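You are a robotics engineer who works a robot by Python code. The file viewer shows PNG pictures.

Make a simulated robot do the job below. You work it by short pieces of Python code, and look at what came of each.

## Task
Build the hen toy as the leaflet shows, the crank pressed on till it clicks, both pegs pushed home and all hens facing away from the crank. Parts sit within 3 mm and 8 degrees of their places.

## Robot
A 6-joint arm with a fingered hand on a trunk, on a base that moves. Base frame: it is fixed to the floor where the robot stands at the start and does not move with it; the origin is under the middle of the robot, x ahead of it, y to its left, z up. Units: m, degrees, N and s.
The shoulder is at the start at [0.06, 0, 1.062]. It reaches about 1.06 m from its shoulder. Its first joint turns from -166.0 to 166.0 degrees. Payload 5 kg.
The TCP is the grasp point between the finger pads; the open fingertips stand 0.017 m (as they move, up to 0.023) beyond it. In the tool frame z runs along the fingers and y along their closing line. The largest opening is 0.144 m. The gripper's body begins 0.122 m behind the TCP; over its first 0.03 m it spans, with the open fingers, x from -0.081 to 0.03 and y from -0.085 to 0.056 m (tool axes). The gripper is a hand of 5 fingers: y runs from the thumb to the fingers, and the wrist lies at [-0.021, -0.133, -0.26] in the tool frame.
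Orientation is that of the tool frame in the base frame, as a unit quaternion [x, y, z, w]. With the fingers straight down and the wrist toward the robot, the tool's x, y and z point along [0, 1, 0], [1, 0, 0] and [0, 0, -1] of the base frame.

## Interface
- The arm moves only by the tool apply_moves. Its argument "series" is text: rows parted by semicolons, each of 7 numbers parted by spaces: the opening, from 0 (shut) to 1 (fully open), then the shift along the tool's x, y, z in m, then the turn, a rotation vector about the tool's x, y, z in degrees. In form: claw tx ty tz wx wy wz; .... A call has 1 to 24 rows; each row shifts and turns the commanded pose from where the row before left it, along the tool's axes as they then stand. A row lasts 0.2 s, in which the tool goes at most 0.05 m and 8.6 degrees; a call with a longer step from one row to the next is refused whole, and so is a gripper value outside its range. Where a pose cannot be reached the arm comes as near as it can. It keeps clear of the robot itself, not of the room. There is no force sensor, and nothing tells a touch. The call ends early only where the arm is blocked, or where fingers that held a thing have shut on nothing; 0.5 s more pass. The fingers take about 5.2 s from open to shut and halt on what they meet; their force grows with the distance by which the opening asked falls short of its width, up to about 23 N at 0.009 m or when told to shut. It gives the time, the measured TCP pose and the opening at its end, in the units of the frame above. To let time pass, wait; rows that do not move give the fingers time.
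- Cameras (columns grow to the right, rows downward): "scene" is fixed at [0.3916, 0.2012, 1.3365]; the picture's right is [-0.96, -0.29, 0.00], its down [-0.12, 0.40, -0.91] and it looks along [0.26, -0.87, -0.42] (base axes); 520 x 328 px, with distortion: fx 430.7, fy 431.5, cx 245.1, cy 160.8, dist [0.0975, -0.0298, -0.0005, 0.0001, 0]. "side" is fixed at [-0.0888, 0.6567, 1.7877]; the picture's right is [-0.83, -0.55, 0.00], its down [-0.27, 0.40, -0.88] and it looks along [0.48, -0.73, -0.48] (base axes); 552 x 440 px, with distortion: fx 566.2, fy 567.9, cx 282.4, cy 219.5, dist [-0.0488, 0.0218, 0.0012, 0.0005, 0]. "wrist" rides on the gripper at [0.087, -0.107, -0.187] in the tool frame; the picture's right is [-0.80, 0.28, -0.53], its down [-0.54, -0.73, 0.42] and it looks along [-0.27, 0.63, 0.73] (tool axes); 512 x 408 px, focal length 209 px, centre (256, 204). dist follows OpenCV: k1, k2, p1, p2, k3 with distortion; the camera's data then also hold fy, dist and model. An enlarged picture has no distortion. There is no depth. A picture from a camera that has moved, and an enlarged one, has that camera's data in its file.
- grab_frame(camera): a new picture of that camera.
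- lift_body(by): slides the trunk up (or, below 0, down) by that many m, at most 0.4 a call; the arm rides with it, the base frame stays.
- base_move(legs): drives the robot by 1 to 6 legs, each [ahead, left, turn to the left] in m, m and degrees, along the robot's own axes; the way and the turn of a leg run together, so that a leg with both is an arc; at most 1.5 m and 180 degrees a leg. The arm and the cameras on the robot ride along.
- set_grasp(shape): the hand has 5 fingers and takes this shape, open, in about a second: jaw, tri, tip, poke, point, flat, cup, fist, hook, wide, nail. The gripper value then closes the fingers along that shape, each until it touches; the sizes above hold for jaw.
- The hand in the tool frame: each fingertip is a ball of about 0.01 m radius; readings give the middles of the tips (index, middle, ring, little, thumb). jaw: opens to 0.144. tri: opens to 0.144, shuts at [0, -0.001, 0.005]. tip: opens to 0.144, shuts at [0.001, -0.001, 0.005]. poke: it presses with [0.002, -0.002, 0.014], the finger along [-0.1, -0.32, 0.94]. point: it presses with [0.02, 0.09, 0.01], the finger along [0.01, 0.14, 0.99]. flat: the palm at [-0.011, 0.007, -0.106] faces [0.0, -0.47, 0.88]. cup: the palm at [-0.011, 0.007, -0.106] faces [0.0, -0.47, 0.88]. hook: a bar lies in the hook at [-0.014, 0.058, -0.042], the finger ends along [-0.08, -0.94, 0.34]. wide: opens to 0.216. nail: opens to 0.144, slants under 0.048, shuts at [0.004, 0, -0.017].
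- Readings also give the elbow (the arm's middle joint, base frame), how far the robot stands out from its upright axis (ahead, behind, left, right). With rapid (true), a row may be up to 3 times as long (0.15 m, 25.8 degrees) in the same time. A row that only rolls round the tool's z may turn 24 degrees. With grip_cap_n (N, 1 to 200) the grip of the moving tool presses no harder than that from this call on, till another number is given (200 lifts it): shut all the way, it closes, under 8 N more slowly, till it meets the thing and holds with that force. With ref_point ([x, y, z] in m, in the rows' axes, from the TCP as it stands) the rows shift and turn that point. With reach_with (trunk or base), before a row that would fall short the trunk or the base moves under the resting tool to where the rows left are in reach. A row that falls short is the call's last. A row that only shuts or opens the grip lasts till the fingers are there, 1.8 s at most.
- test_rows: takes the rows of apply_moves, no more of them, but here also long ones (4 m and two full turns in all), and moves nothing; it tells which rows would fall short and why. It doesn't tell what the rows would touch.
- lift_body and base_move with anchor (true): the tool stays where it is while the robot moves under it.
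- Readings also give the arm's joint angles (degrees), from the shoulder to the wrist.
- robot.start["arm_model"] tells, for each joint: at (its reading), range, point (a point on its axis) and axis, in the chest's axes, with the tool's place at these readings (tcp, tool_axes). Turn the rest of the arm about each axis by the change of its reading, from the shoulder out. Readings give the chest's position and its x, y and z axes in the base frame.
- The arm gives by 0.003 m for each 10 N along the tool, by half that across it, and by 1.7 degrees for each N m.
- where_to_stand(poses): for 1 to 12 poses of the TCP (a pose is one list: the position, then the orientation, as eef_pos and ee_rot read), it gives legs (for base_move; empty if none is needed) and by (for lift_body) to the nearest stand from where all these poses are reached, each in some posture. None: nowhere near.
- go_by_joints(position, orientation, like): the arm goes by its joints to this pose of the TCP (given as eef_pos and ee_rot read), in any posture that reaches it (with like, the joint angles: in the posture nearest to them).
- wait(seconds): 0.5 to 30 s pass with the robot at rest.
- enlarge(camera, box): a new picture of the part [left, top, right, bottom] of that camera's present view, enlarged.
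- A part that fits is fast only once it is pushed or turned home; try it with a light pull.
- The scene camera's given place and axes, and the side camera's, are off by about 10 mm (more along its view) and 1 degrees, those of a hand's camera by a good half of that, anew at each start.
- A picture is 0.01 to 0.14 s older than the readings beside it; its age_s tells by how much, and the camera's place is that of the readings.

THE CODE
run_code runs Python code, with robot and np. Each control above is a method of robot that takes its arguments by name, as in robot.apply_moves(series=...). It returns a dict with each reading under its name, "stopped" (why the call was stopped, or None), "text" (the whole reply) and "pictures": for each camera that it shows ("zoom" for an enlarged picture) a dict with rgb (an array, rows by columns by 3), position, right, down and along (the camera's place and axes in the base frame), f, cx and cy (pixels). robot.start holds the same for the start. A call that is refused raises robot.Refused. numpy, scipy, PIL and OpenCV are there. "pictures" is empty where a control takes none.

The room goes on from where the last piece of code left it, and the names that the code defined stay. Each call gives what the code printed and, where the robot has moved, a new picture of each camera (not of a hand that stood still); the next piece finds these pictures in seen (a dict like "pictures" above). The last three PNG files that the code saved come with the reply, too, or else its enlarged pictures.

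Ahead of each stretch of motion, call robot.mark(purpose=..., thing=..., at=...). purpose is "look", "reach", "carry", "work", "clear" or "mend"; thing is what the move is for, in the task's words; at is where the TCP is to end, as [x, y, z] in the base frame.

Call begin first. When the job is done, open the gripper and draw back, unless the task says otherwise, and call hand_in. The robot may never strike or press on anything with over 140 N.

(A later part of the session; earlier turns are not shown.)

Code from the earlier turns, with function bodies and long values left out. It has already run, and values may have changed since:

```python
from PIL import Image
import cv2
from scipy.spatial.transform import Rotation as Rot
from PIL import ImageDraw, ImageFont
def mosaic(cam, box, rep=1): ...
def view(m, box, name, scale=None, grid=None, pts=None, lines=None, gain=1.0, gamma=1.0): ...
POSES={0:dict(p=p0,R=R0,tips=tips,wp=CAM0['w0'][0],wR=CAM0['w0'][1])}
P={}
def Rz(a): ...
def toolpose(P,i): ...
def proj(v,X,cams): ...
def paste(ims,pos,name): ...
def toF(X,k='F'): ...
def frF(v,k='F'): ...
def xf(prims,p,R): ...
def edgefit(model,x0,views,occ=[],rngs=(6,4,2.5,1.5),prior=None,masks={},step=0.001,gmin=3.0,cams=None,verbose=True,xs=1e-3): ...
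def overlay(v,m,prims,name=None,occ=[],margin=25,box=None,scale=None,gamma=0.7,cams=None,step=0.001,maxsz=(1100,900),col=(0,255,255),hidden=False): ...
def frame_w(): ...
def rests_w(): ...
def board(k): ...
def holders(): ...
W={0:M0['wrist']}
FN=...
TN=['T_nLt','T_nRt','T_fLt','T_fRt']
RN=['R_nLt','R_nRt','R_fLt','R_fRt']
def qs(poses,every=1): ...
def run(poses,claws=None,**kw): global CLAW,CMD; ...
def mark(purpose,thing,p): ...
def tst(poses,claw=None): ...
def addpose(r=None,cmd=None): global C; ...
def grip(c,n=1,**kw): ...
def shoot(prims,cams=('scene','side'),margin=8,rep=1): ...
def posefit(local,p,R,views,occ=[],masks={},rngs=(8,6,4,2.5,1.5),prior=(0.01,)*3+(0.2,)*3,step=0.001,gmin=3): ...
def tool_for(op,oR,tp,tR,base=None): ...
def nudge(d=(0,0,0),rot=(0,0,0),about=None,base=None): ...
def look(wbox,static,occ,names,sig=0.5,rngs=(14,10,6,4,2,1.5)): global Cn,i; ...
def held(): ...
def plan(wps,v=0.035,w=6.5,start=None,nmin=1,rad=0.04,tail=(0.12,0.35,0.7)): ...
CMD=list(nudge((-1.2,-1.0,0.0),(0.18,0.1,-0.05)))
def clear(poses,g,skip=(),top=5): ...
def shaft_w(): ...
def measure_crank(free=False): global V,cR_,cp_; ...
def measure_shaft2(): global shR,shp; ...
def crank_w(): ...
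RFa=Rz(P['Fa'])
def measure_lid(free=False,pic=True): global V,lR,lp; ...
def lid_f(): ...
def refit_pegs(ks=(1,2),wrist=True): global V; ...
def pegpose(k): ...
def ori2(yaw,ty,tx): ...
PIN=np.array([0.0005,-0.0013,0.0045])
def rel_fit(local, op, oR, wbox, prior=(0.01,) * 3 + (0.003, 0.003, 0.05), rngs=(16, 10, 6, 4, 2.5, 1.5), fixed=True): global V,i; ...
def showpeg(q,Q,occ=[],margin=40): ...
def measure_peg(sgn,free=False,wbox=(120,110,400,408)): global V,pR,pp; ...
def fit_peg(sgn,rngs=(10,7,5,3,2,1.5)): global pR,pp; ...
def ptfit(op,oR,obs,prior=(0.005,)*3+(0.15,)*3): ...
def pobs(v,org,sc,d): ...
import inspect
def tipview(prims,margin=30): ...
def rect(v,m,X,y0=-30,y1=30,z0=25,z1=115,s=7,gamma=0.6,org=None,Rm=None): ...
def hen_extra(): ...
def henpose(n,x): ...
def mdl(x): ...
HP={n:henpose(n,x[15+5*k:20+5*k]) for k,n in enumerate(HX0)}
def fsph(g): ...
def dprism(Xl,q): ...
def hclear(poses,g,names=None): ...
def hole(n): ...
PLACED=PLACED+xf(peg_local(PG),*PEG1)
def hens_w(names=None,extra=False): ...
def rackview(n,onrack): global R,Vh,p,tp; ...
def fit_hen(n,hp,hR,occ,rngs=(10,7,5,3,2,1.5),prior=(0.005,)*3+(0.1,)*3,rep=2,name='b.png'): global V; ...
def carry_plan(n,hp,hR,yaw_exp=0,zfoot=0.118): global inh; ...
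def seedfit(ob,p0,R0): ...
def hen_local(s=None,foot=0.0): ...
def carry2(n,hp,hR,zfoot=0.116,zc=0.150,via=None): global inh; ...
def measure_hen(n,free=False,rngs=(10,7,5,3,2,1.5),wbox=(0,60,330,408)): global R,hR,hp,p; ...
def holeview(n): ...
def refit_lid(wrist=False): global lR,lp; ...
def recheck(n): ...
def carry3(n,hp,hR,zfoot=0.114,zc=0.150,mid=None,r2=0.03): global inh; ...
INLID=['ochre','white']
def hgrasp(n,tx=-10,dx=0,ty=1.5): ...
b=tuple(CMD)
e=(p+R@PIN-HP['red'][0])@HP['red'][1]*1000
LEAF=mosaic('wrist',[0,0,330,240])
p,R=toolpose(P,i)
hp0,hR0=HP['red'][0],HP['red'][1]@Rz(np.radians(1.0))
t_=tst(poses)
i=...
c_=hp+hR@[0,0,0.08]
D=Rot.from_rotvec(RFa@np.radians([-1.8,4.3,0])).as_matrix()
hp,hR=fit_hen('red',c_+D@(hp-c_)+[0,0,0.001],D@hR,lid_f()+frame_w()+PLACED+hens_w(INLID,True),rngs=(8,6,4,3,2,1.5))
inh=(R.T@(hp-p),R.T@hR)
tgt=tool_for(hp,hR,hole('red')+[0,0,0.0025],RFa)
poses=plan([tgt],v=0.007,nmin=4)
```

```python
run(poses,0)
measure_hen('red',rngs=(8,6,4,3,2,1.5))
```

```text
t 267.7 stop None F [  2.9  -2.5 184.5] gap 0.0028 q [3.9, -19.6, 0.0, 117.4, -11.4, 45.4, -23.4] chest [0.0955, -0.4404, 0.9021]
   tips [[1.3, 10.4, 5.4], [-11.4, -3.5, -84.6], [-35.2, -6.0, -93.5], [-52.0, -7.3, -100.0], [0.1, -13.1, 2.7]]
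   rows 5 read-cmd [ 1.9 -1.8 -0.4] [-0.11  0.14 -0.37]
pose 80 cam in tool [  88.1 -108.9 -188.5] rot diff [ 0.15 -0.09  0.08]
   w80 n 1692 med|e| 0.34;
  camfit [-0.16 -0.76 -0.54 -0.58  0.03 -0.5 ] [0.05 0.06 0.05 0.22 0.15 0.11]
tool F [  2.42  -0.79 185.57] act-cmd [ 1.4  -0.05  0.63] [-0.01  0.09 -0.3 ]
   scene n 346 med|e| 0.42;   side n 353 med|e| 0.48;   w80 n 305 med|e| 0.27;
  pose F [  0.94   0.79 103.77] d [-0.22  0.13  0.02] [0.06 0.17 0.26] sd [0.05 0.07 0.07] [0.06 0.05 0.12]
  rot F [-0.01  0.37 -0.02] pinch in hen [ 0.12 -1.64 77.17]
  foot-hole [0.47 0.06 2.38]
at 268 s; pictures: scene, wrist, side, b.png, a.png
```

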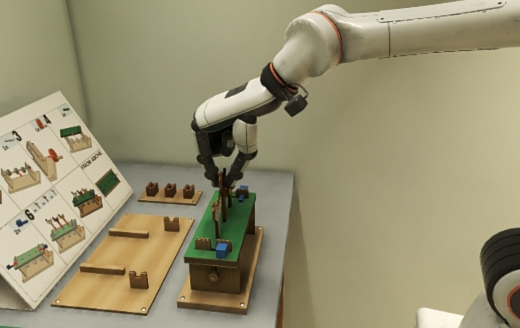

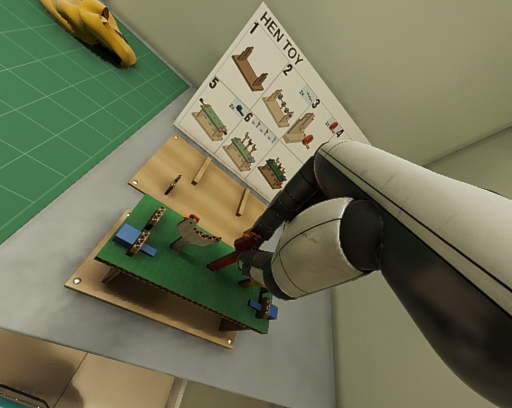

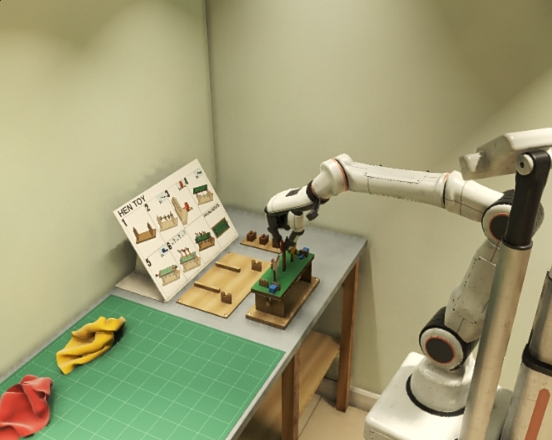

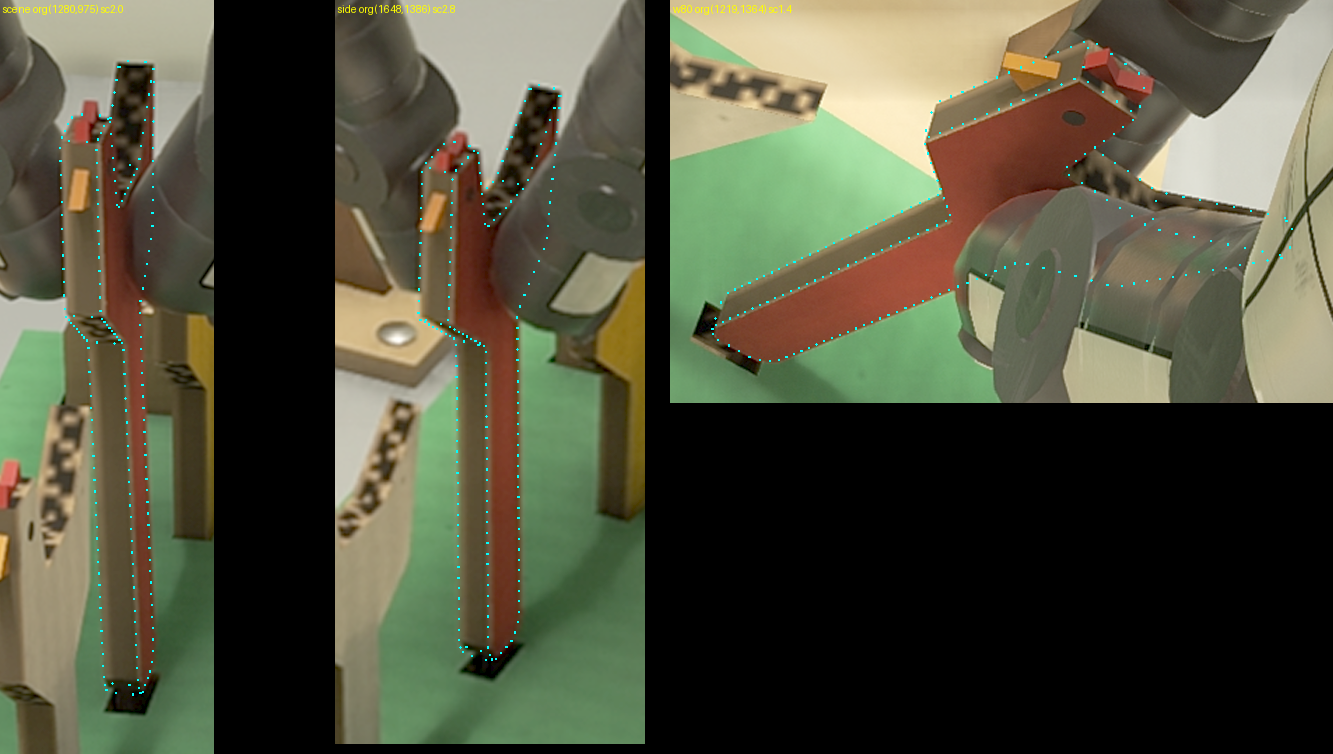

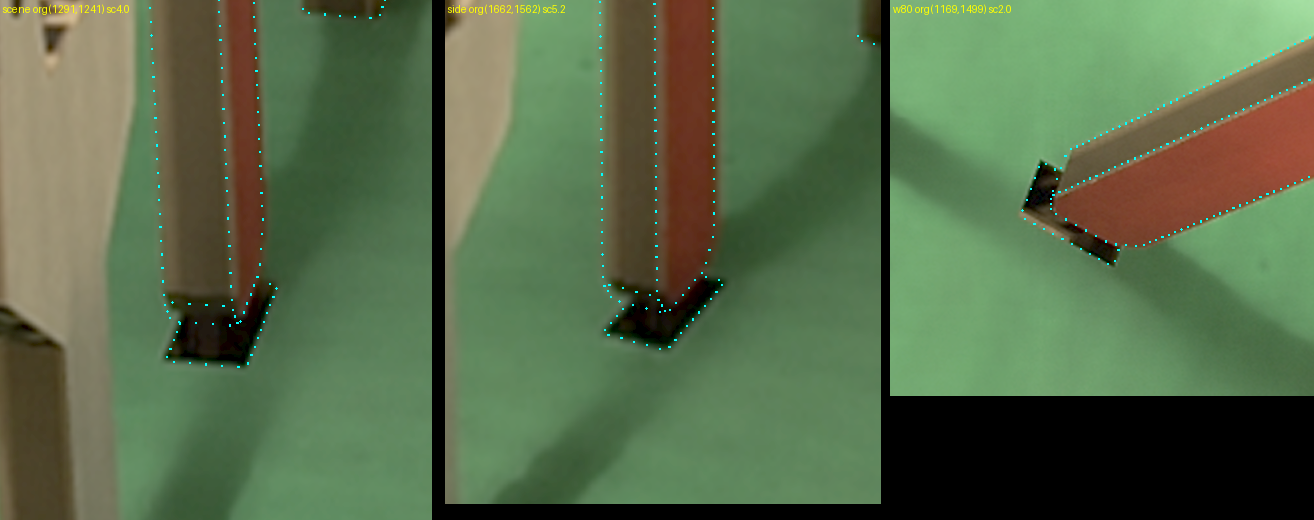

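```python
inh=(R.T@(hp-p),R.T@hR); z0=((p+R@PIN-hp)@hR)[2]
b=tuple(CMD)
poses=[nudge((-0.25,0.1,-z),base=b) for z in (0.7,1.7,3.0,4.6,6.2,7.4,8.0)]
run(poses,0)
measure_hen('red',rngs=(8,6,4,3,2,1.5))
print('slip',(((p+R@PIN-hp)@hR)[2]-z0)*1000)
```

```text
t 269.3 stop None F [  1.7  -0.7 176.8] gap 0.0028 q [3.9, -19.6, 0.0, 118.4, -11.0, 44.2, -23.0] chest [0.0954, -0.4404, 0.9021]
   tips [[1.3, 10.4, 5.4], [-11.4, -3.5, -84.6], [-35.2, -6.0, -93.5], [-52.0, -7.3, -100.0], [0.1, -13.1, 2.7]]
   rows 7 read-cmd [ 0.9 -0.1 -0.1] [-0.11  0.14 -0.37]
pose 81 cam in tool [  86.6 -107.7 -187.5] rot diff [0.15 0.02 0.08]
   w81 n 1650 med|e| 0.32;
  camfit [-0.52  0.15 -0.97 -0.9   0.64 -0.33] [0.04 0.06 0.05 0.21 0.14 0.11]
tool F [  1.99  -0.75 177.94] act-cmd [ 1.22 -0.11  1.  ] [ 0.01  0.1  -0.31]
   scene n 328 med|e| 0.4;   side n 316 med|e| 0.51;   w81 n 279 med|e| 0.24;
  pose F [ 0.53  0.82 96.11] d [ 0.04 -0.03 -0.03] [ 0.   -0.01 -0.01] sd [0.08 0.09 0.08] [0.08 0.07 0.13]
  rot F [ 0.02  0.38 -0.04] pinch in hen [ 0.08 -1.6  77.2 ]
  foot-hole [ 0.06  0.1  -5.29]
slip 0.03129136116059028
at 269 s; pictures: scene, wrist, side, b.png, a.png
```

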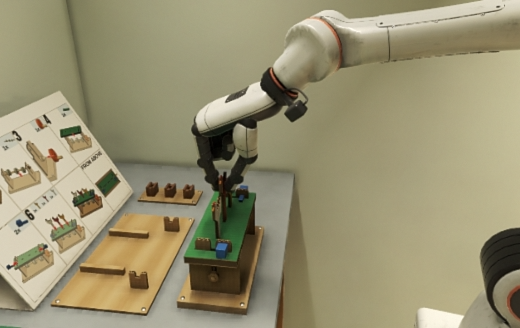

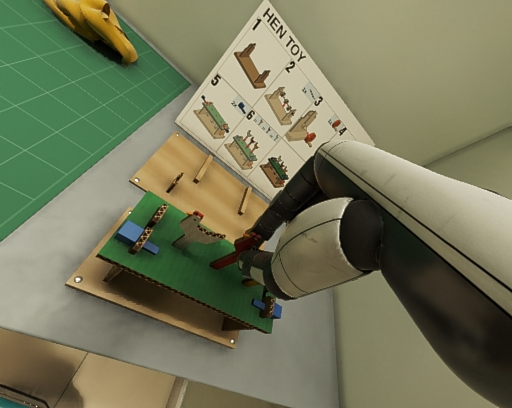

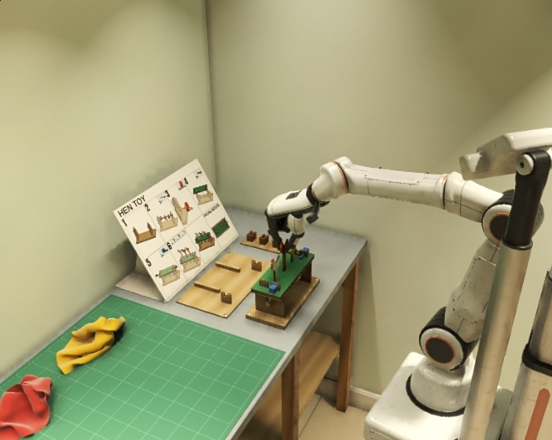

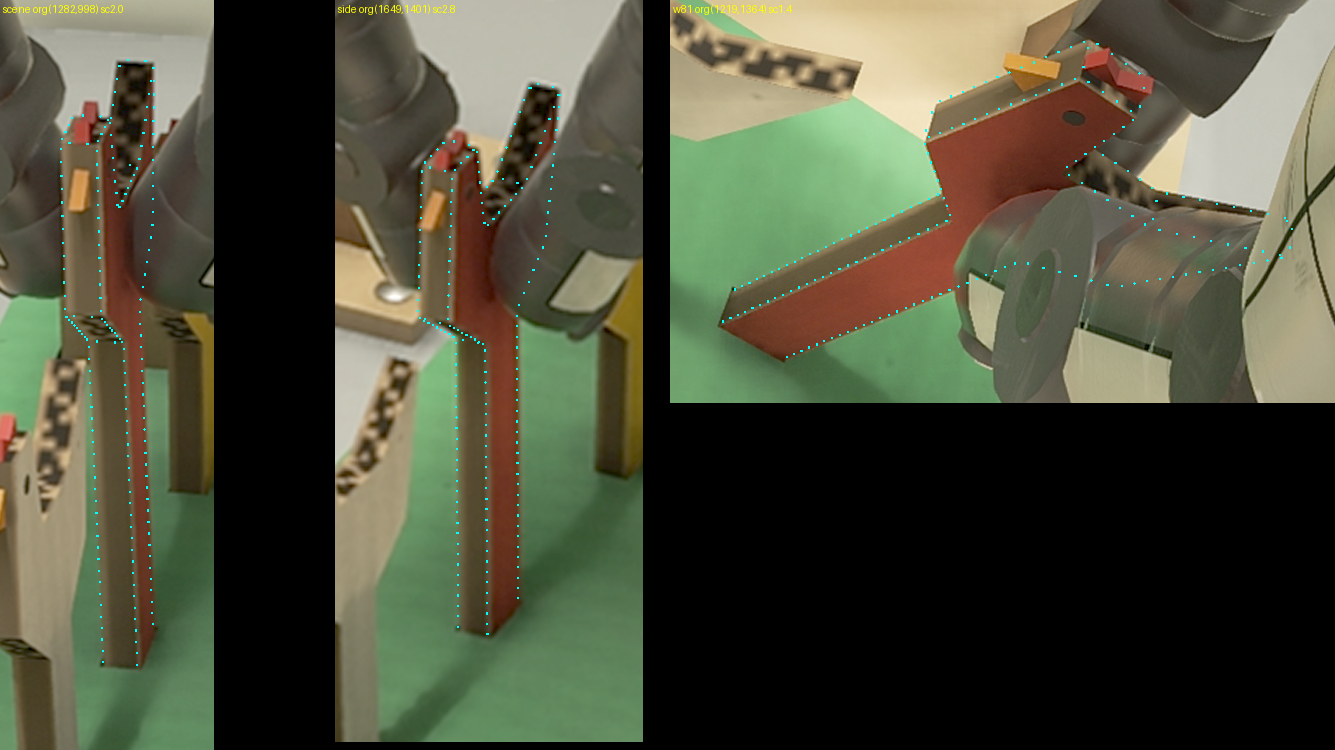

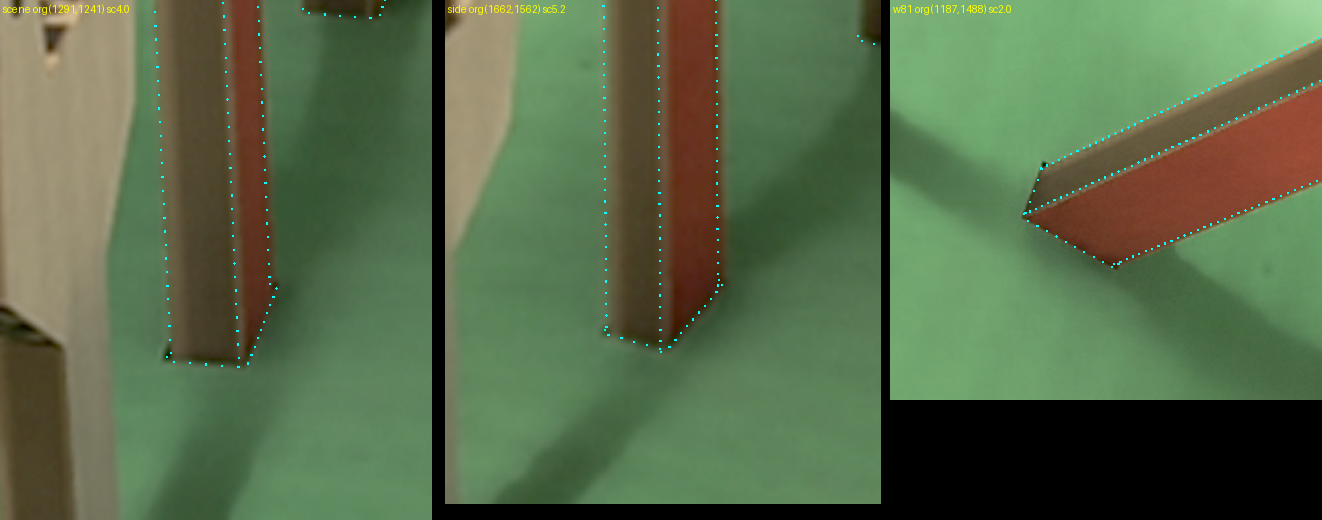

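```python
b=tuple(CMD)
poses=[nudge((-0.45*min(1,z/20),0,-z),base=b) for z in (1.5,4.5,9,14.5,20,24.2,26.9,28.1,28.5)]
run(poses,0)
measure_hen('red',rngs=(8,6,4,3,2,1.5))
slip=(((p+R@PIN-hp)@hR)[2]-z0)*1000; print('slip',slip)
if toF(hp)[2]<0.070:
    mark('clear','red hen',CMD[0]); grip(0.22,1)
    measure_hen('red',free=True,rngs=(10,8,6,4,3,2,1.5))
    tp=POSES[i]['tips']; print('tips in hen',((p+tp[[0,4]]@R.T-hp)@hR*1000).round(1).tolist())
```

```text
t 271.3 stop None F [  2.   -1.7 148.9] gap 0.0028 q [4.0, -19.2, 0.0, 122.2, -9.5, 39.2, -21.9] chest [0.0954, -0.4404, 0.9021]
   tips [[2.8, 9.1, 6.4], [-11.4, -3.5, -84.6], [-35.2, -6.0, -93.5], [-52.0, -7.3, -100.0], [1.1, -13.4, 3.5]]
   rows 9 read-cmd [ 1.6 -1.   0.5] [ 0.04 -0.03 -0.35]
pose 82 cam in tool [  87.4 -107.8 -187.5] rot diff [ 0.07  0.2  -0.02]
   w82 n 1573 med|e| 0.32;
  camfit [ 0.24 -0.24  0.95  1.78  0.59 -1.31] [0.03 0.05 0.05 0.2  0.13 0.1 ]
tool F [  1.41  -1.25 148.24] act-cmd [ 1.09 -0.61 -0.2 ] [-0.02  0.04 -0.29]
   scene n 218 med|e| 0.59;   side n 233 med|e| 0.49;   w82 n 181 med|e| 0.38;
  pose F [ 0.1   1.17 66.6 ] d [0.11 0.86 0.17] [ 0.43 -0.25  0.47] sd [0.17 0.18 0.09] [0.12 0.12 0.12]
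  rot F [0.41 0.08 0.47] pinch in hen [ 0.33 -1.92 77.02]
  foot-hole [ -0.37   0.45 -34.79]
slip -0.15400867257051032
t 273.0 stop None F [  2.   -1.7 149. ] gap 0.0349 q [4.0, -19.3, 0.0, 122.2, -9.5, 39.3, -21.9] chest [0.0954, -0.4404, 0.9021]
   tips [[-0.1, 25.9, 5.5], [-12.7, -4.2, -68.7], [-34.8, -9.7, -79.3], [-51.4, -10.5, -89.4], [0.3, -27.2, 4.0]]
   rows 1 read-cmd [ 1.6 -1.   0.6] [ 0.04 -0.03 -0.35]
pose 83 cam in tool [  87.4 -107.8 -187.5] rot diff [ 0.07  0.2  -0.01]
   w83 n 1596 med|e| 0.33;
  camfit [ 0.26 -0.29  0.9   1.77  0.78 -1.3 ] [0.03 0.05 0.06 0.2  0.13 0.1 ]
tool F [  1.42  -1.2  148.41] act-cmd [ 1.1  -0.55 -0.03] [-0.02  0.03 -0.28]
   scene n 188 med|e| 0.29;   side n 226 med|e| 0.47;   w83 n 213 med|e| 0.53;
  pose F [ 0.55  1.69 65.23] d [ 0.46  0.51 -1.38] [ 0.49 -0.63  0.51] sd [0.14 0.16 0.09] [0.11 0.1  0.11]
  rot F [ 0.9  -0.55  0.98] pinch in hen [ 0.73 -1.7  78.58]
  foot-hole [  0.08   0.96 -36.17]
tips in hen [[27.8, -4.1, 80.1], [-25.1, -0.2, 76.8]]
at 273 s; pictures: scene, wrist, side, b.png, a.png
```

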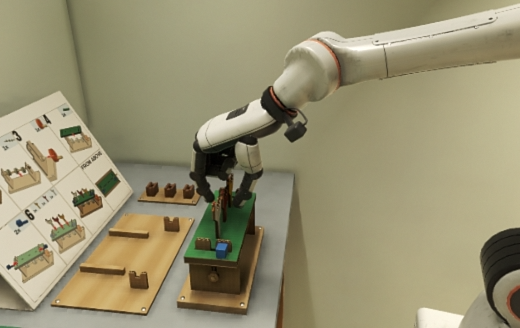

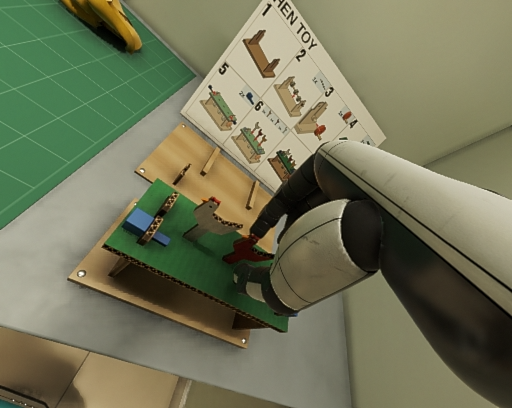

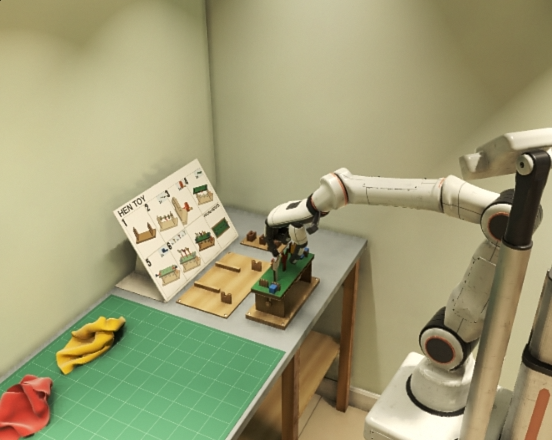

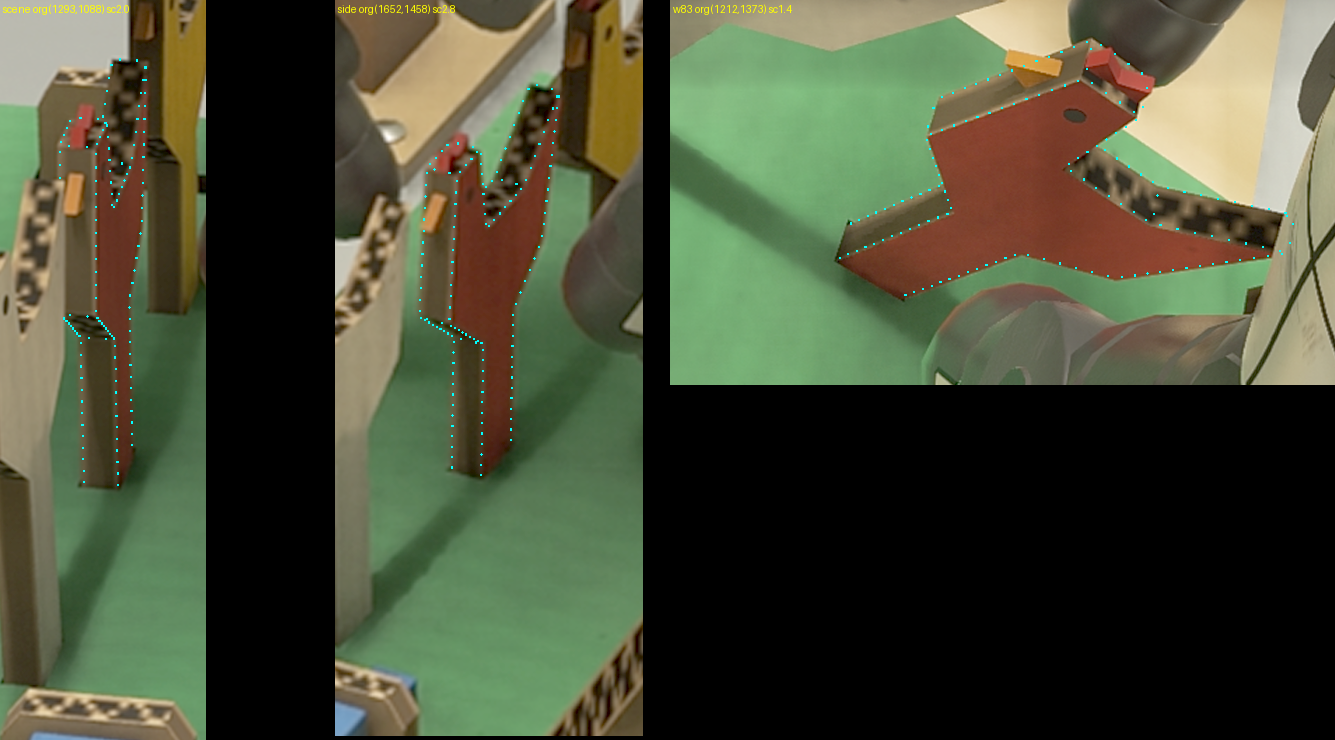

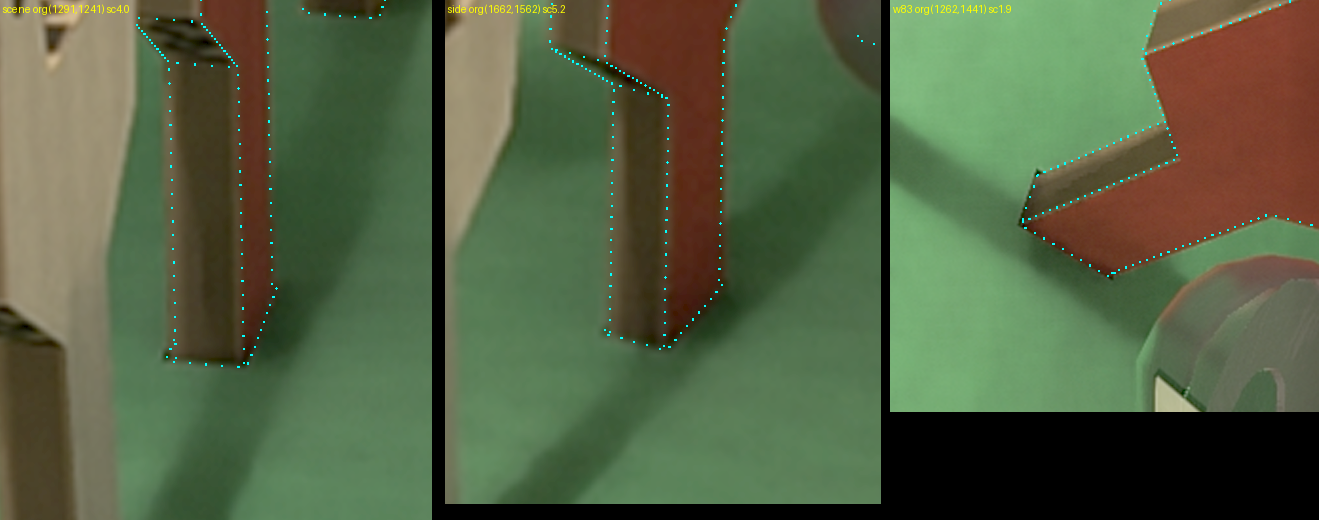

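```python
HP['red']=(hp,hR); INLID=['ochre','white','red']
a=nudge((-0.5,0,82)); end=(frF([-0.035,-0.26,0.205]),CMD[1])
poses=plan([(a[0],a[1],0.03),end],v=0.024)
cl=[0.22,0.24]+list(np.minimum(1,0.24+0.04*np.arange(1,len(poses)-1)))
t_=tst(poses); print(len(poses),t_,cl[-1]); print(hclear(poses,[c*0.144 for c in cl])); print(clear(poses,[c*0.144 for c in cl],skip=('ochre','white','red')))
if t_.startswith('every'):
    mark('clear','hen toy',end[0]); cl[-1]=1.0
    run(poses,cl)
    look([0,0,330,408],frame_w()+board('T')+board('R')+holders()+lid_f(),lambda:shaft_w()+rests_w()+crank_w()+PLACED+hens_w(INLID,True),FN+TN+RN)
    overlay(f'w{i}',W[i],frame_w()+lid_f()+crank_w()+PLACED+hens_w(INLID),'a.png',occ=shaft_w(),step=0.003,gamma=0.6)
```

```text
17 every row is in reach 0.84
red/thumb 11.4@0; red/index 14.0@0; red/middle 27.6@0; white/thumb 29.5@1; ochre/index 29.9@0; ochre/ring 30.4@0
lid 36 (thumb,row0); peg2 65 (thumb,row0); tab2 82 (thumb,row0); tab1 82 (thumb,row0); peg1 87 (thumb,row8)
t 277.7 stop None F [ -33.3 -260.3  207.9] gap 0.1353 q [40.7, -2.8, 0.0, 98.7, 15.5, 60.6, -77.1] chest [0.0968, -0.4413, 0.9015]
   tips [[0.4, 78.7, 5.8], [-12.6, -5.0, -67.0], [-34.8, -9.7, -79.3], [-51.2, -11.7, -88.1], [0.1, -82.4, 1.6]]
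   rows 17 read-cmd [ 1.7 -0.3  2.9] [ 0.04 -0.03 -0.35]
pose 84 cam in tool [  87.4 -107.4 -187.3] rot diff [-0.03  0.12  0.  ]
   w84 n 2128 med|e| 0.34;
  camfit [-0.1   0.09  0.48  0.35 -0.97  0.18] [0.04 0.06 0.08 0.14 0.16 0.12]
tool F [ -33.74 -260.19  207.4 ] act-cmd [ 1.26 -0.19  2.4 ] [ 0.02  0.09 -0.36]
at 301 s; pictures: scene, wrist, side, a.png
```

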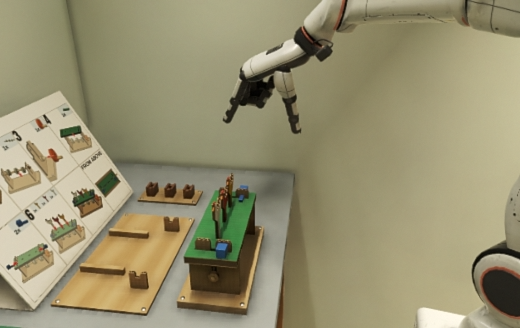

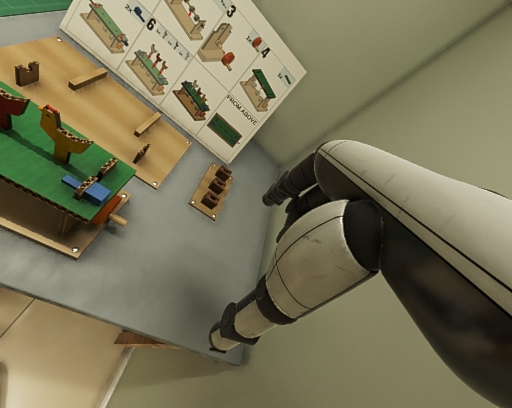

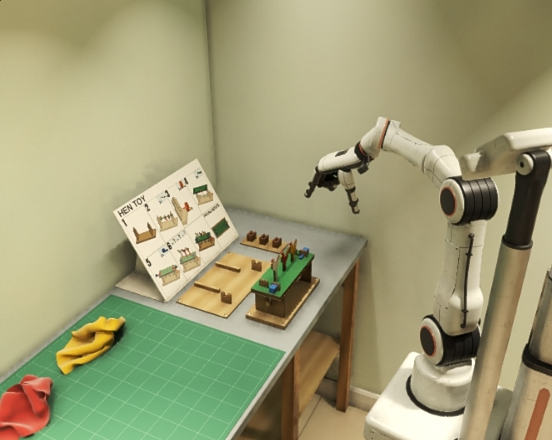

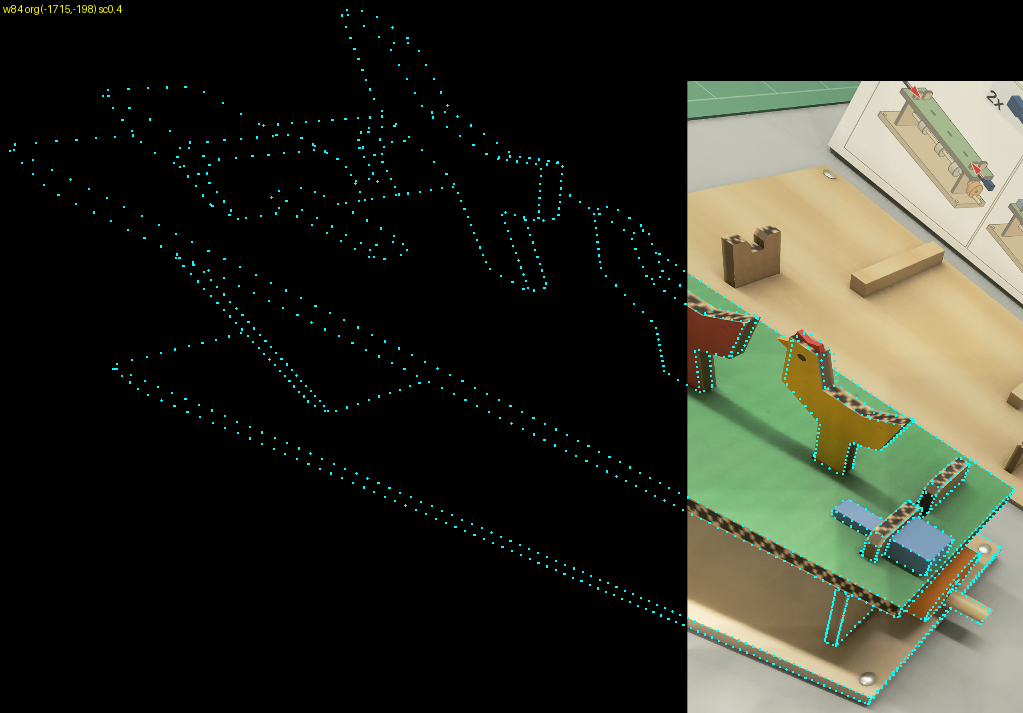

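```python
v=f'w{i}'; W[i]=mosaic('wrist',[0,80,160,270],2)
occ=frame_w()+lid_f()+shaft_w()
x,sd=edgefit(lambda x:xf(crank_w()[:1],RFa@x,np.eye(3)),np.zeros(3),{v:W[i]},occ=occ+PLACED+crank_w()[1:],rngs=(6,4,2.5,1.5),prior=[0.0005,0.003,0.0003],step=0.0006); print('crank shift since the click',(x*1000).round(2),(sd*1000).round(2))
for q in crank_w(): print((toF(q['A'])*1000).round(1),(toF(q['B'])*1000).round(1),q['r'])
bx=[340,980,800,1400]
paste([view(W[i],bx,None,scale=1.45,gamma=0.6),overlay(v,W[i],crank_w()+PLACED,occ=occ,box=bx,scale=1.45,step=0.002,gamma=0.6)],[(0,0),(672,0)],'a.png')
allp=frame_w()+lid_f()+PLACED+hens_w(INLID,True)
VF=shoot(allp,margin=6,rep=2); VF[v]=W[i]
for n in INLID:
    q,Q=posefit(hen_local(),*HP[n],{u:VF[u] for u in VF if u!=v or n=='ochre'},occ=frame_w()+lid_f()+PLACED+hens_w([k for k in INLID if k!=n],True)+xf(hen_extra(),*HP[n]),prior=(0.001,0.001,0.003,0.02,0.03,0.03),rngs=(5,3,2,1.5))
    print(n,'rot',np.degrees(Rot.from_matrix(RFa.T@Q).as_rotvec()).round(1),'body',(toF(q+Q@[0,0,0.07])*1000).round(1))
paste([overlay(u,VF[u],allp,maxsz=(660,900),step=0.004,gamma=0.6) for u in('scene','side')],[(0,0),(600,0)],'b.png')
```

```text
w84 n 250 med|e| 0.19;
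crank shift since the click [-0.44  0.07 -0.09] [0.12 0.03 0.26]
[   0.  -109.5   52.1] [   0.  -121.4   52.1] 0.022983155720048654
[   0.  -121.4   36.7] [   0.1 -144.6   36.7] 0.005009491067155491
[   0.  -109.5   52.1] [   0.  -121.4   52.1] 0.004467082925476831
   scene n 269 med|e| 0.44;   side n 312 med|e| 0.36;   w84 n 277 med|e| 0.44;
  pose F [  0.96 -53.09  66.03] d [-0.48 -0.12  0.42] [-0.55 -0.05  0.  ] sd [0.09 0.07 0.06] [0.05 0.07 0.1 ]
ochre rot [ 1.  -0.7 -1. ] body [  0.1 -54.3 136. ]
   scene n 316 med|e| 0.31;   side n 337 med|e| 0.21;
  pose F [-0.16 54.71 73.25] d [ 0.1   0.2  -0.24] [ 0.61 -0.06  0.12] sd [0.14 0.39 0.17] [0.27 0.11 0.11]
white rot [ 0.5  1.2 -1.6] body [  1.3  54.1 143.2]
   scene n 271 med|e| 0.39;   side n 320 med|e| 0.33;
  pose F [ 1.33  0.75 64.9 ] d [ 0.77 -0.94 -0.33] [ 0.04 -0.23 -1.67] sd [0.16 0.45 0.2 ] [0.29 0.11 0.13]
red rot [ 0.9 -0.8 -0.7] body [  0.3  -0.4 134.9]
at 326 s; pictures: a.png, b.png
```

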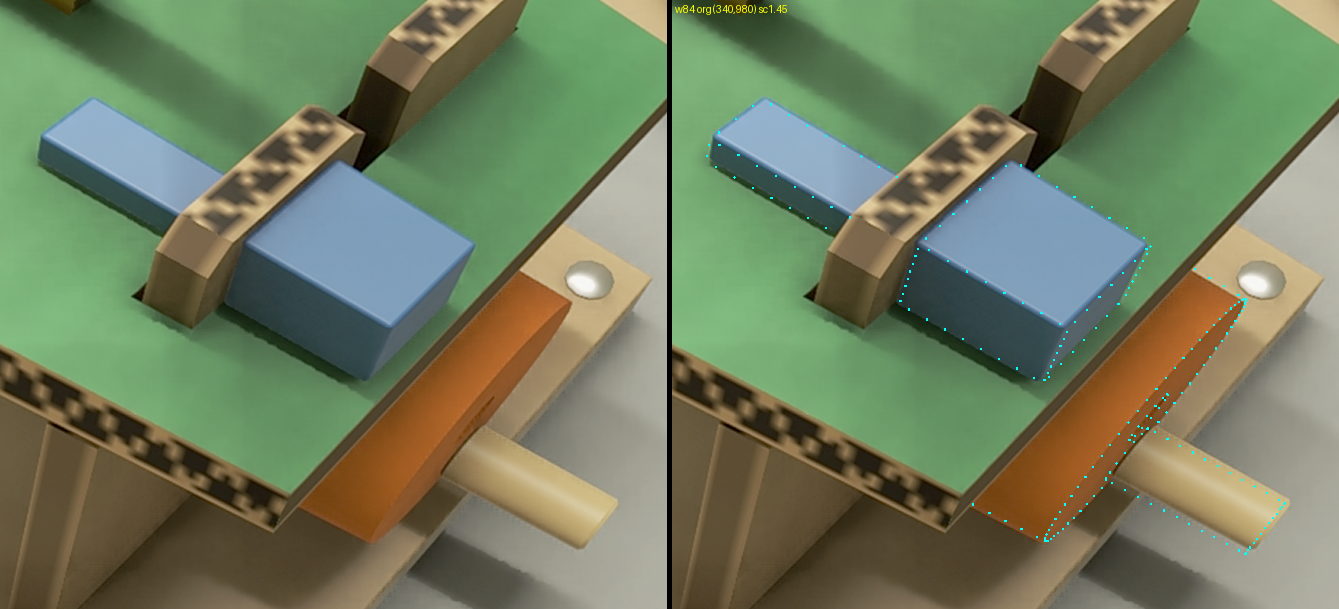

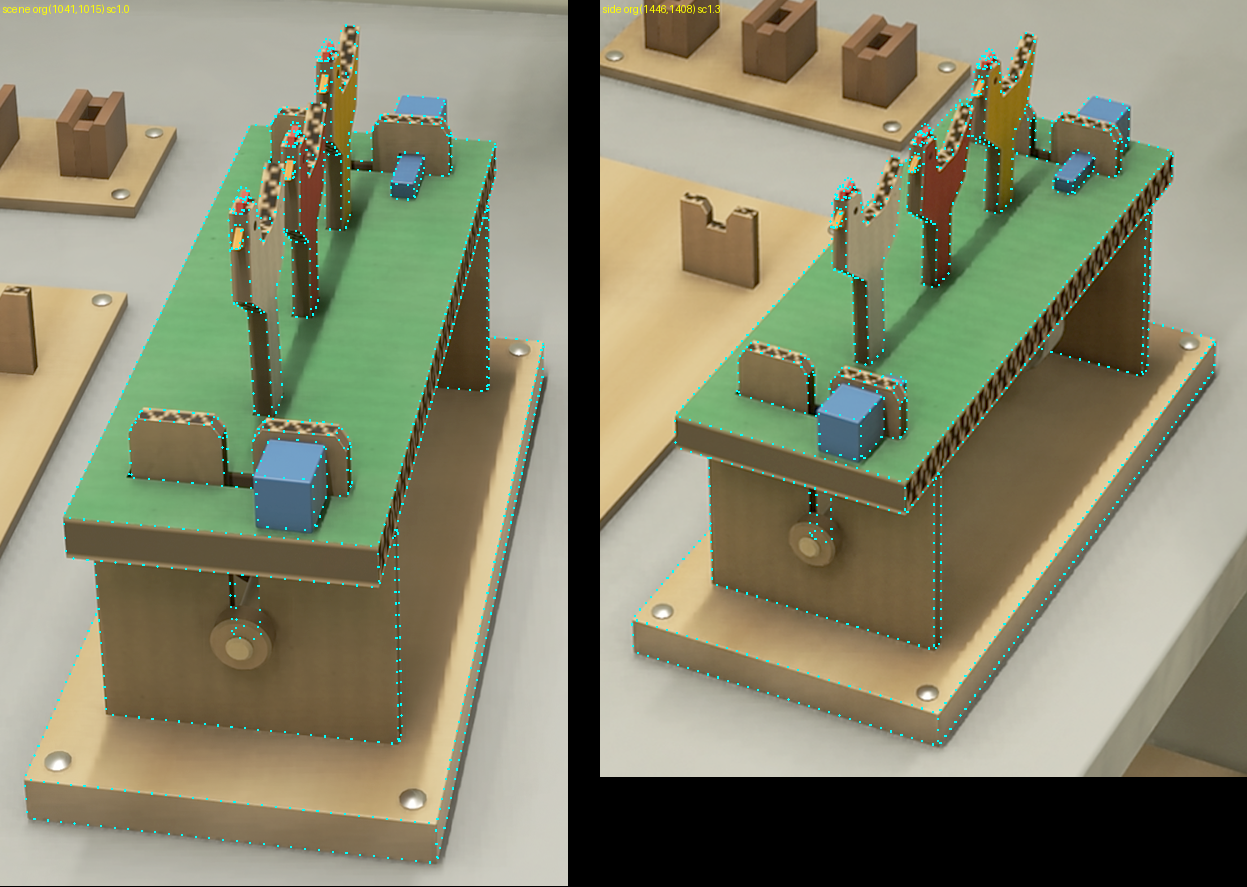

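```python
def rectZ(v,m,Z,x0,x1,y0,y1,s=16):
    xs=np.arange(x0,x1,1/s); ys=np.arange(y1,y0,-1/s); X,Y=np.meshgrid(xs,ys)
    pts=frF([0,0,0])+np.c_[X.ravel(),Y.ravel(),np.full(X.size,Z)]/1000@RFa.T; uv=proj(v,pts,C).astype(np.float32)
    im=cv2.remap(m['img'],uv[:,0].reshape(X.shape),uv[:,1].reshape(X.shape),cv2.INTER_CUBIC); im=Image.fromarray((255*(im/255.)**0.45).astype(np.uint8)); d=ImageDraw.Draw(im)
    for y in range(y0,y1): d.line([(0,(y1-y)*s),(12 if y%5 else 25,(y1-y)*s)],fill=(255,255,0)); (y%5==0) and d.text((28,(y1-y)*s-5),str(y),fill=(255,255,0))
    return im
paste([rectZ(v,W[i],101.4,-42,-12,-116,-86),rectZ(v,W[i],118.1,-34,-4,-116,-86)],[(0,0),(490,0)],'a.png')
A=mosaic('wrist',[40,100,130,235]); B=mosaic('wrist',[40,100,130,235])
print('wrist diff',np.percentile(np.abs(cv2.GaussianBlur(A['img'].astype(np.float32)-B['img'],(0,0),1.2))[620:1400,260:770].max(2),[50,99,99.99]))
ims=[]
for u in('scene','side'):
    now=robot.grab_frame(camera=u)['pictures'][u]['rgb']; st=robot.start['pictures'][u]['rgb']
    ims+=[Image.fromarray(st),Image.fromarray(now)]
paste(ims,[(0,0),(560,0),(0,335),(560,335)],'b.png')
```

```text
wrist diff [ 3.2753  7.8368 13.3469]
at 337 s; pictures: a.png, b.png
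```

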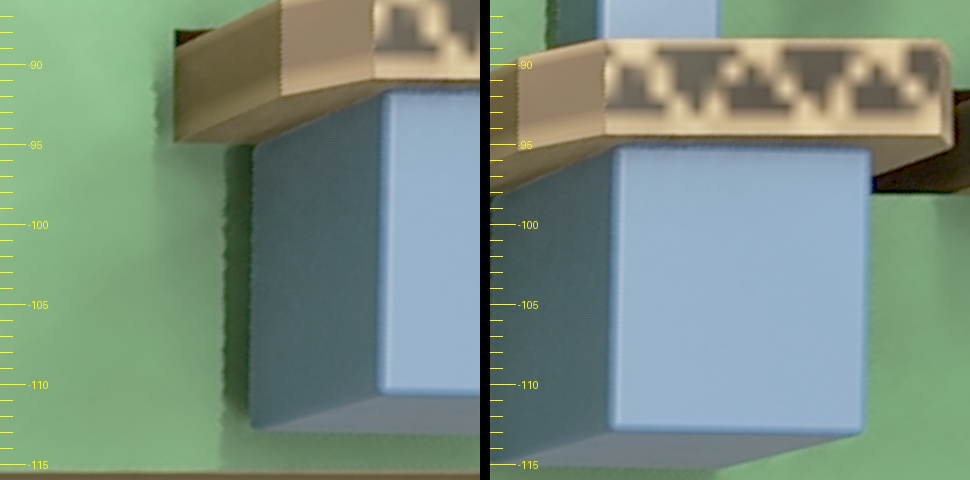

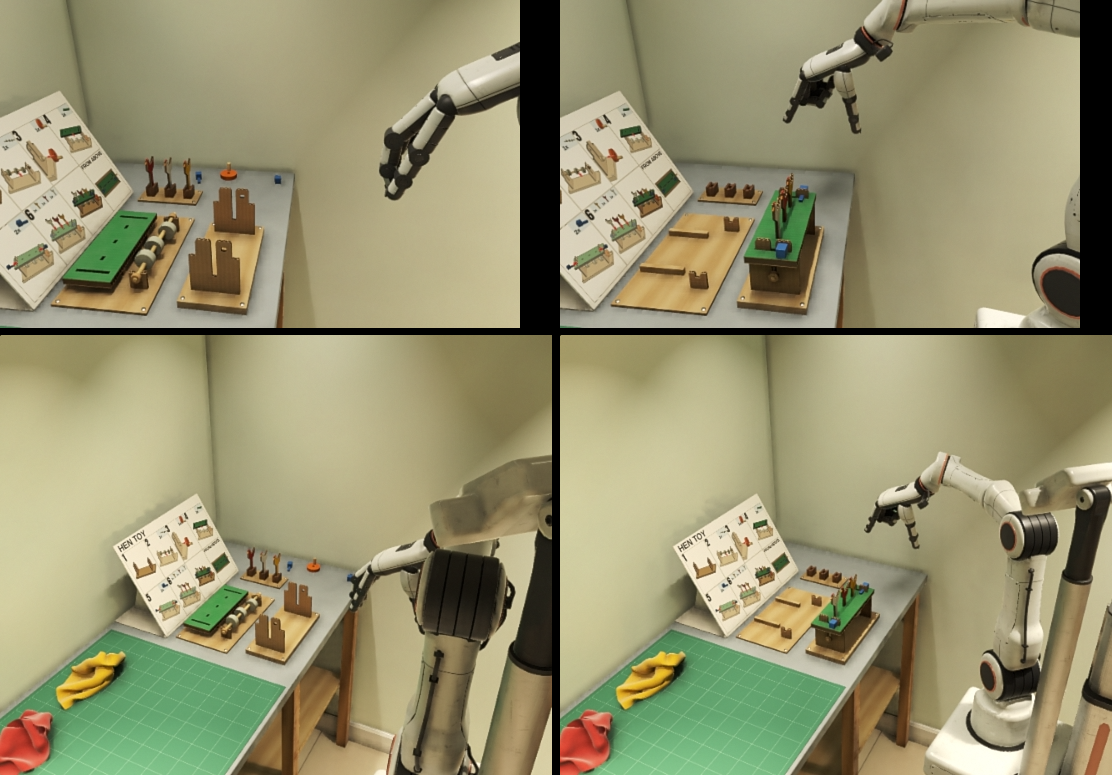

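Request:
hand_in()

```text
Handed in.
```

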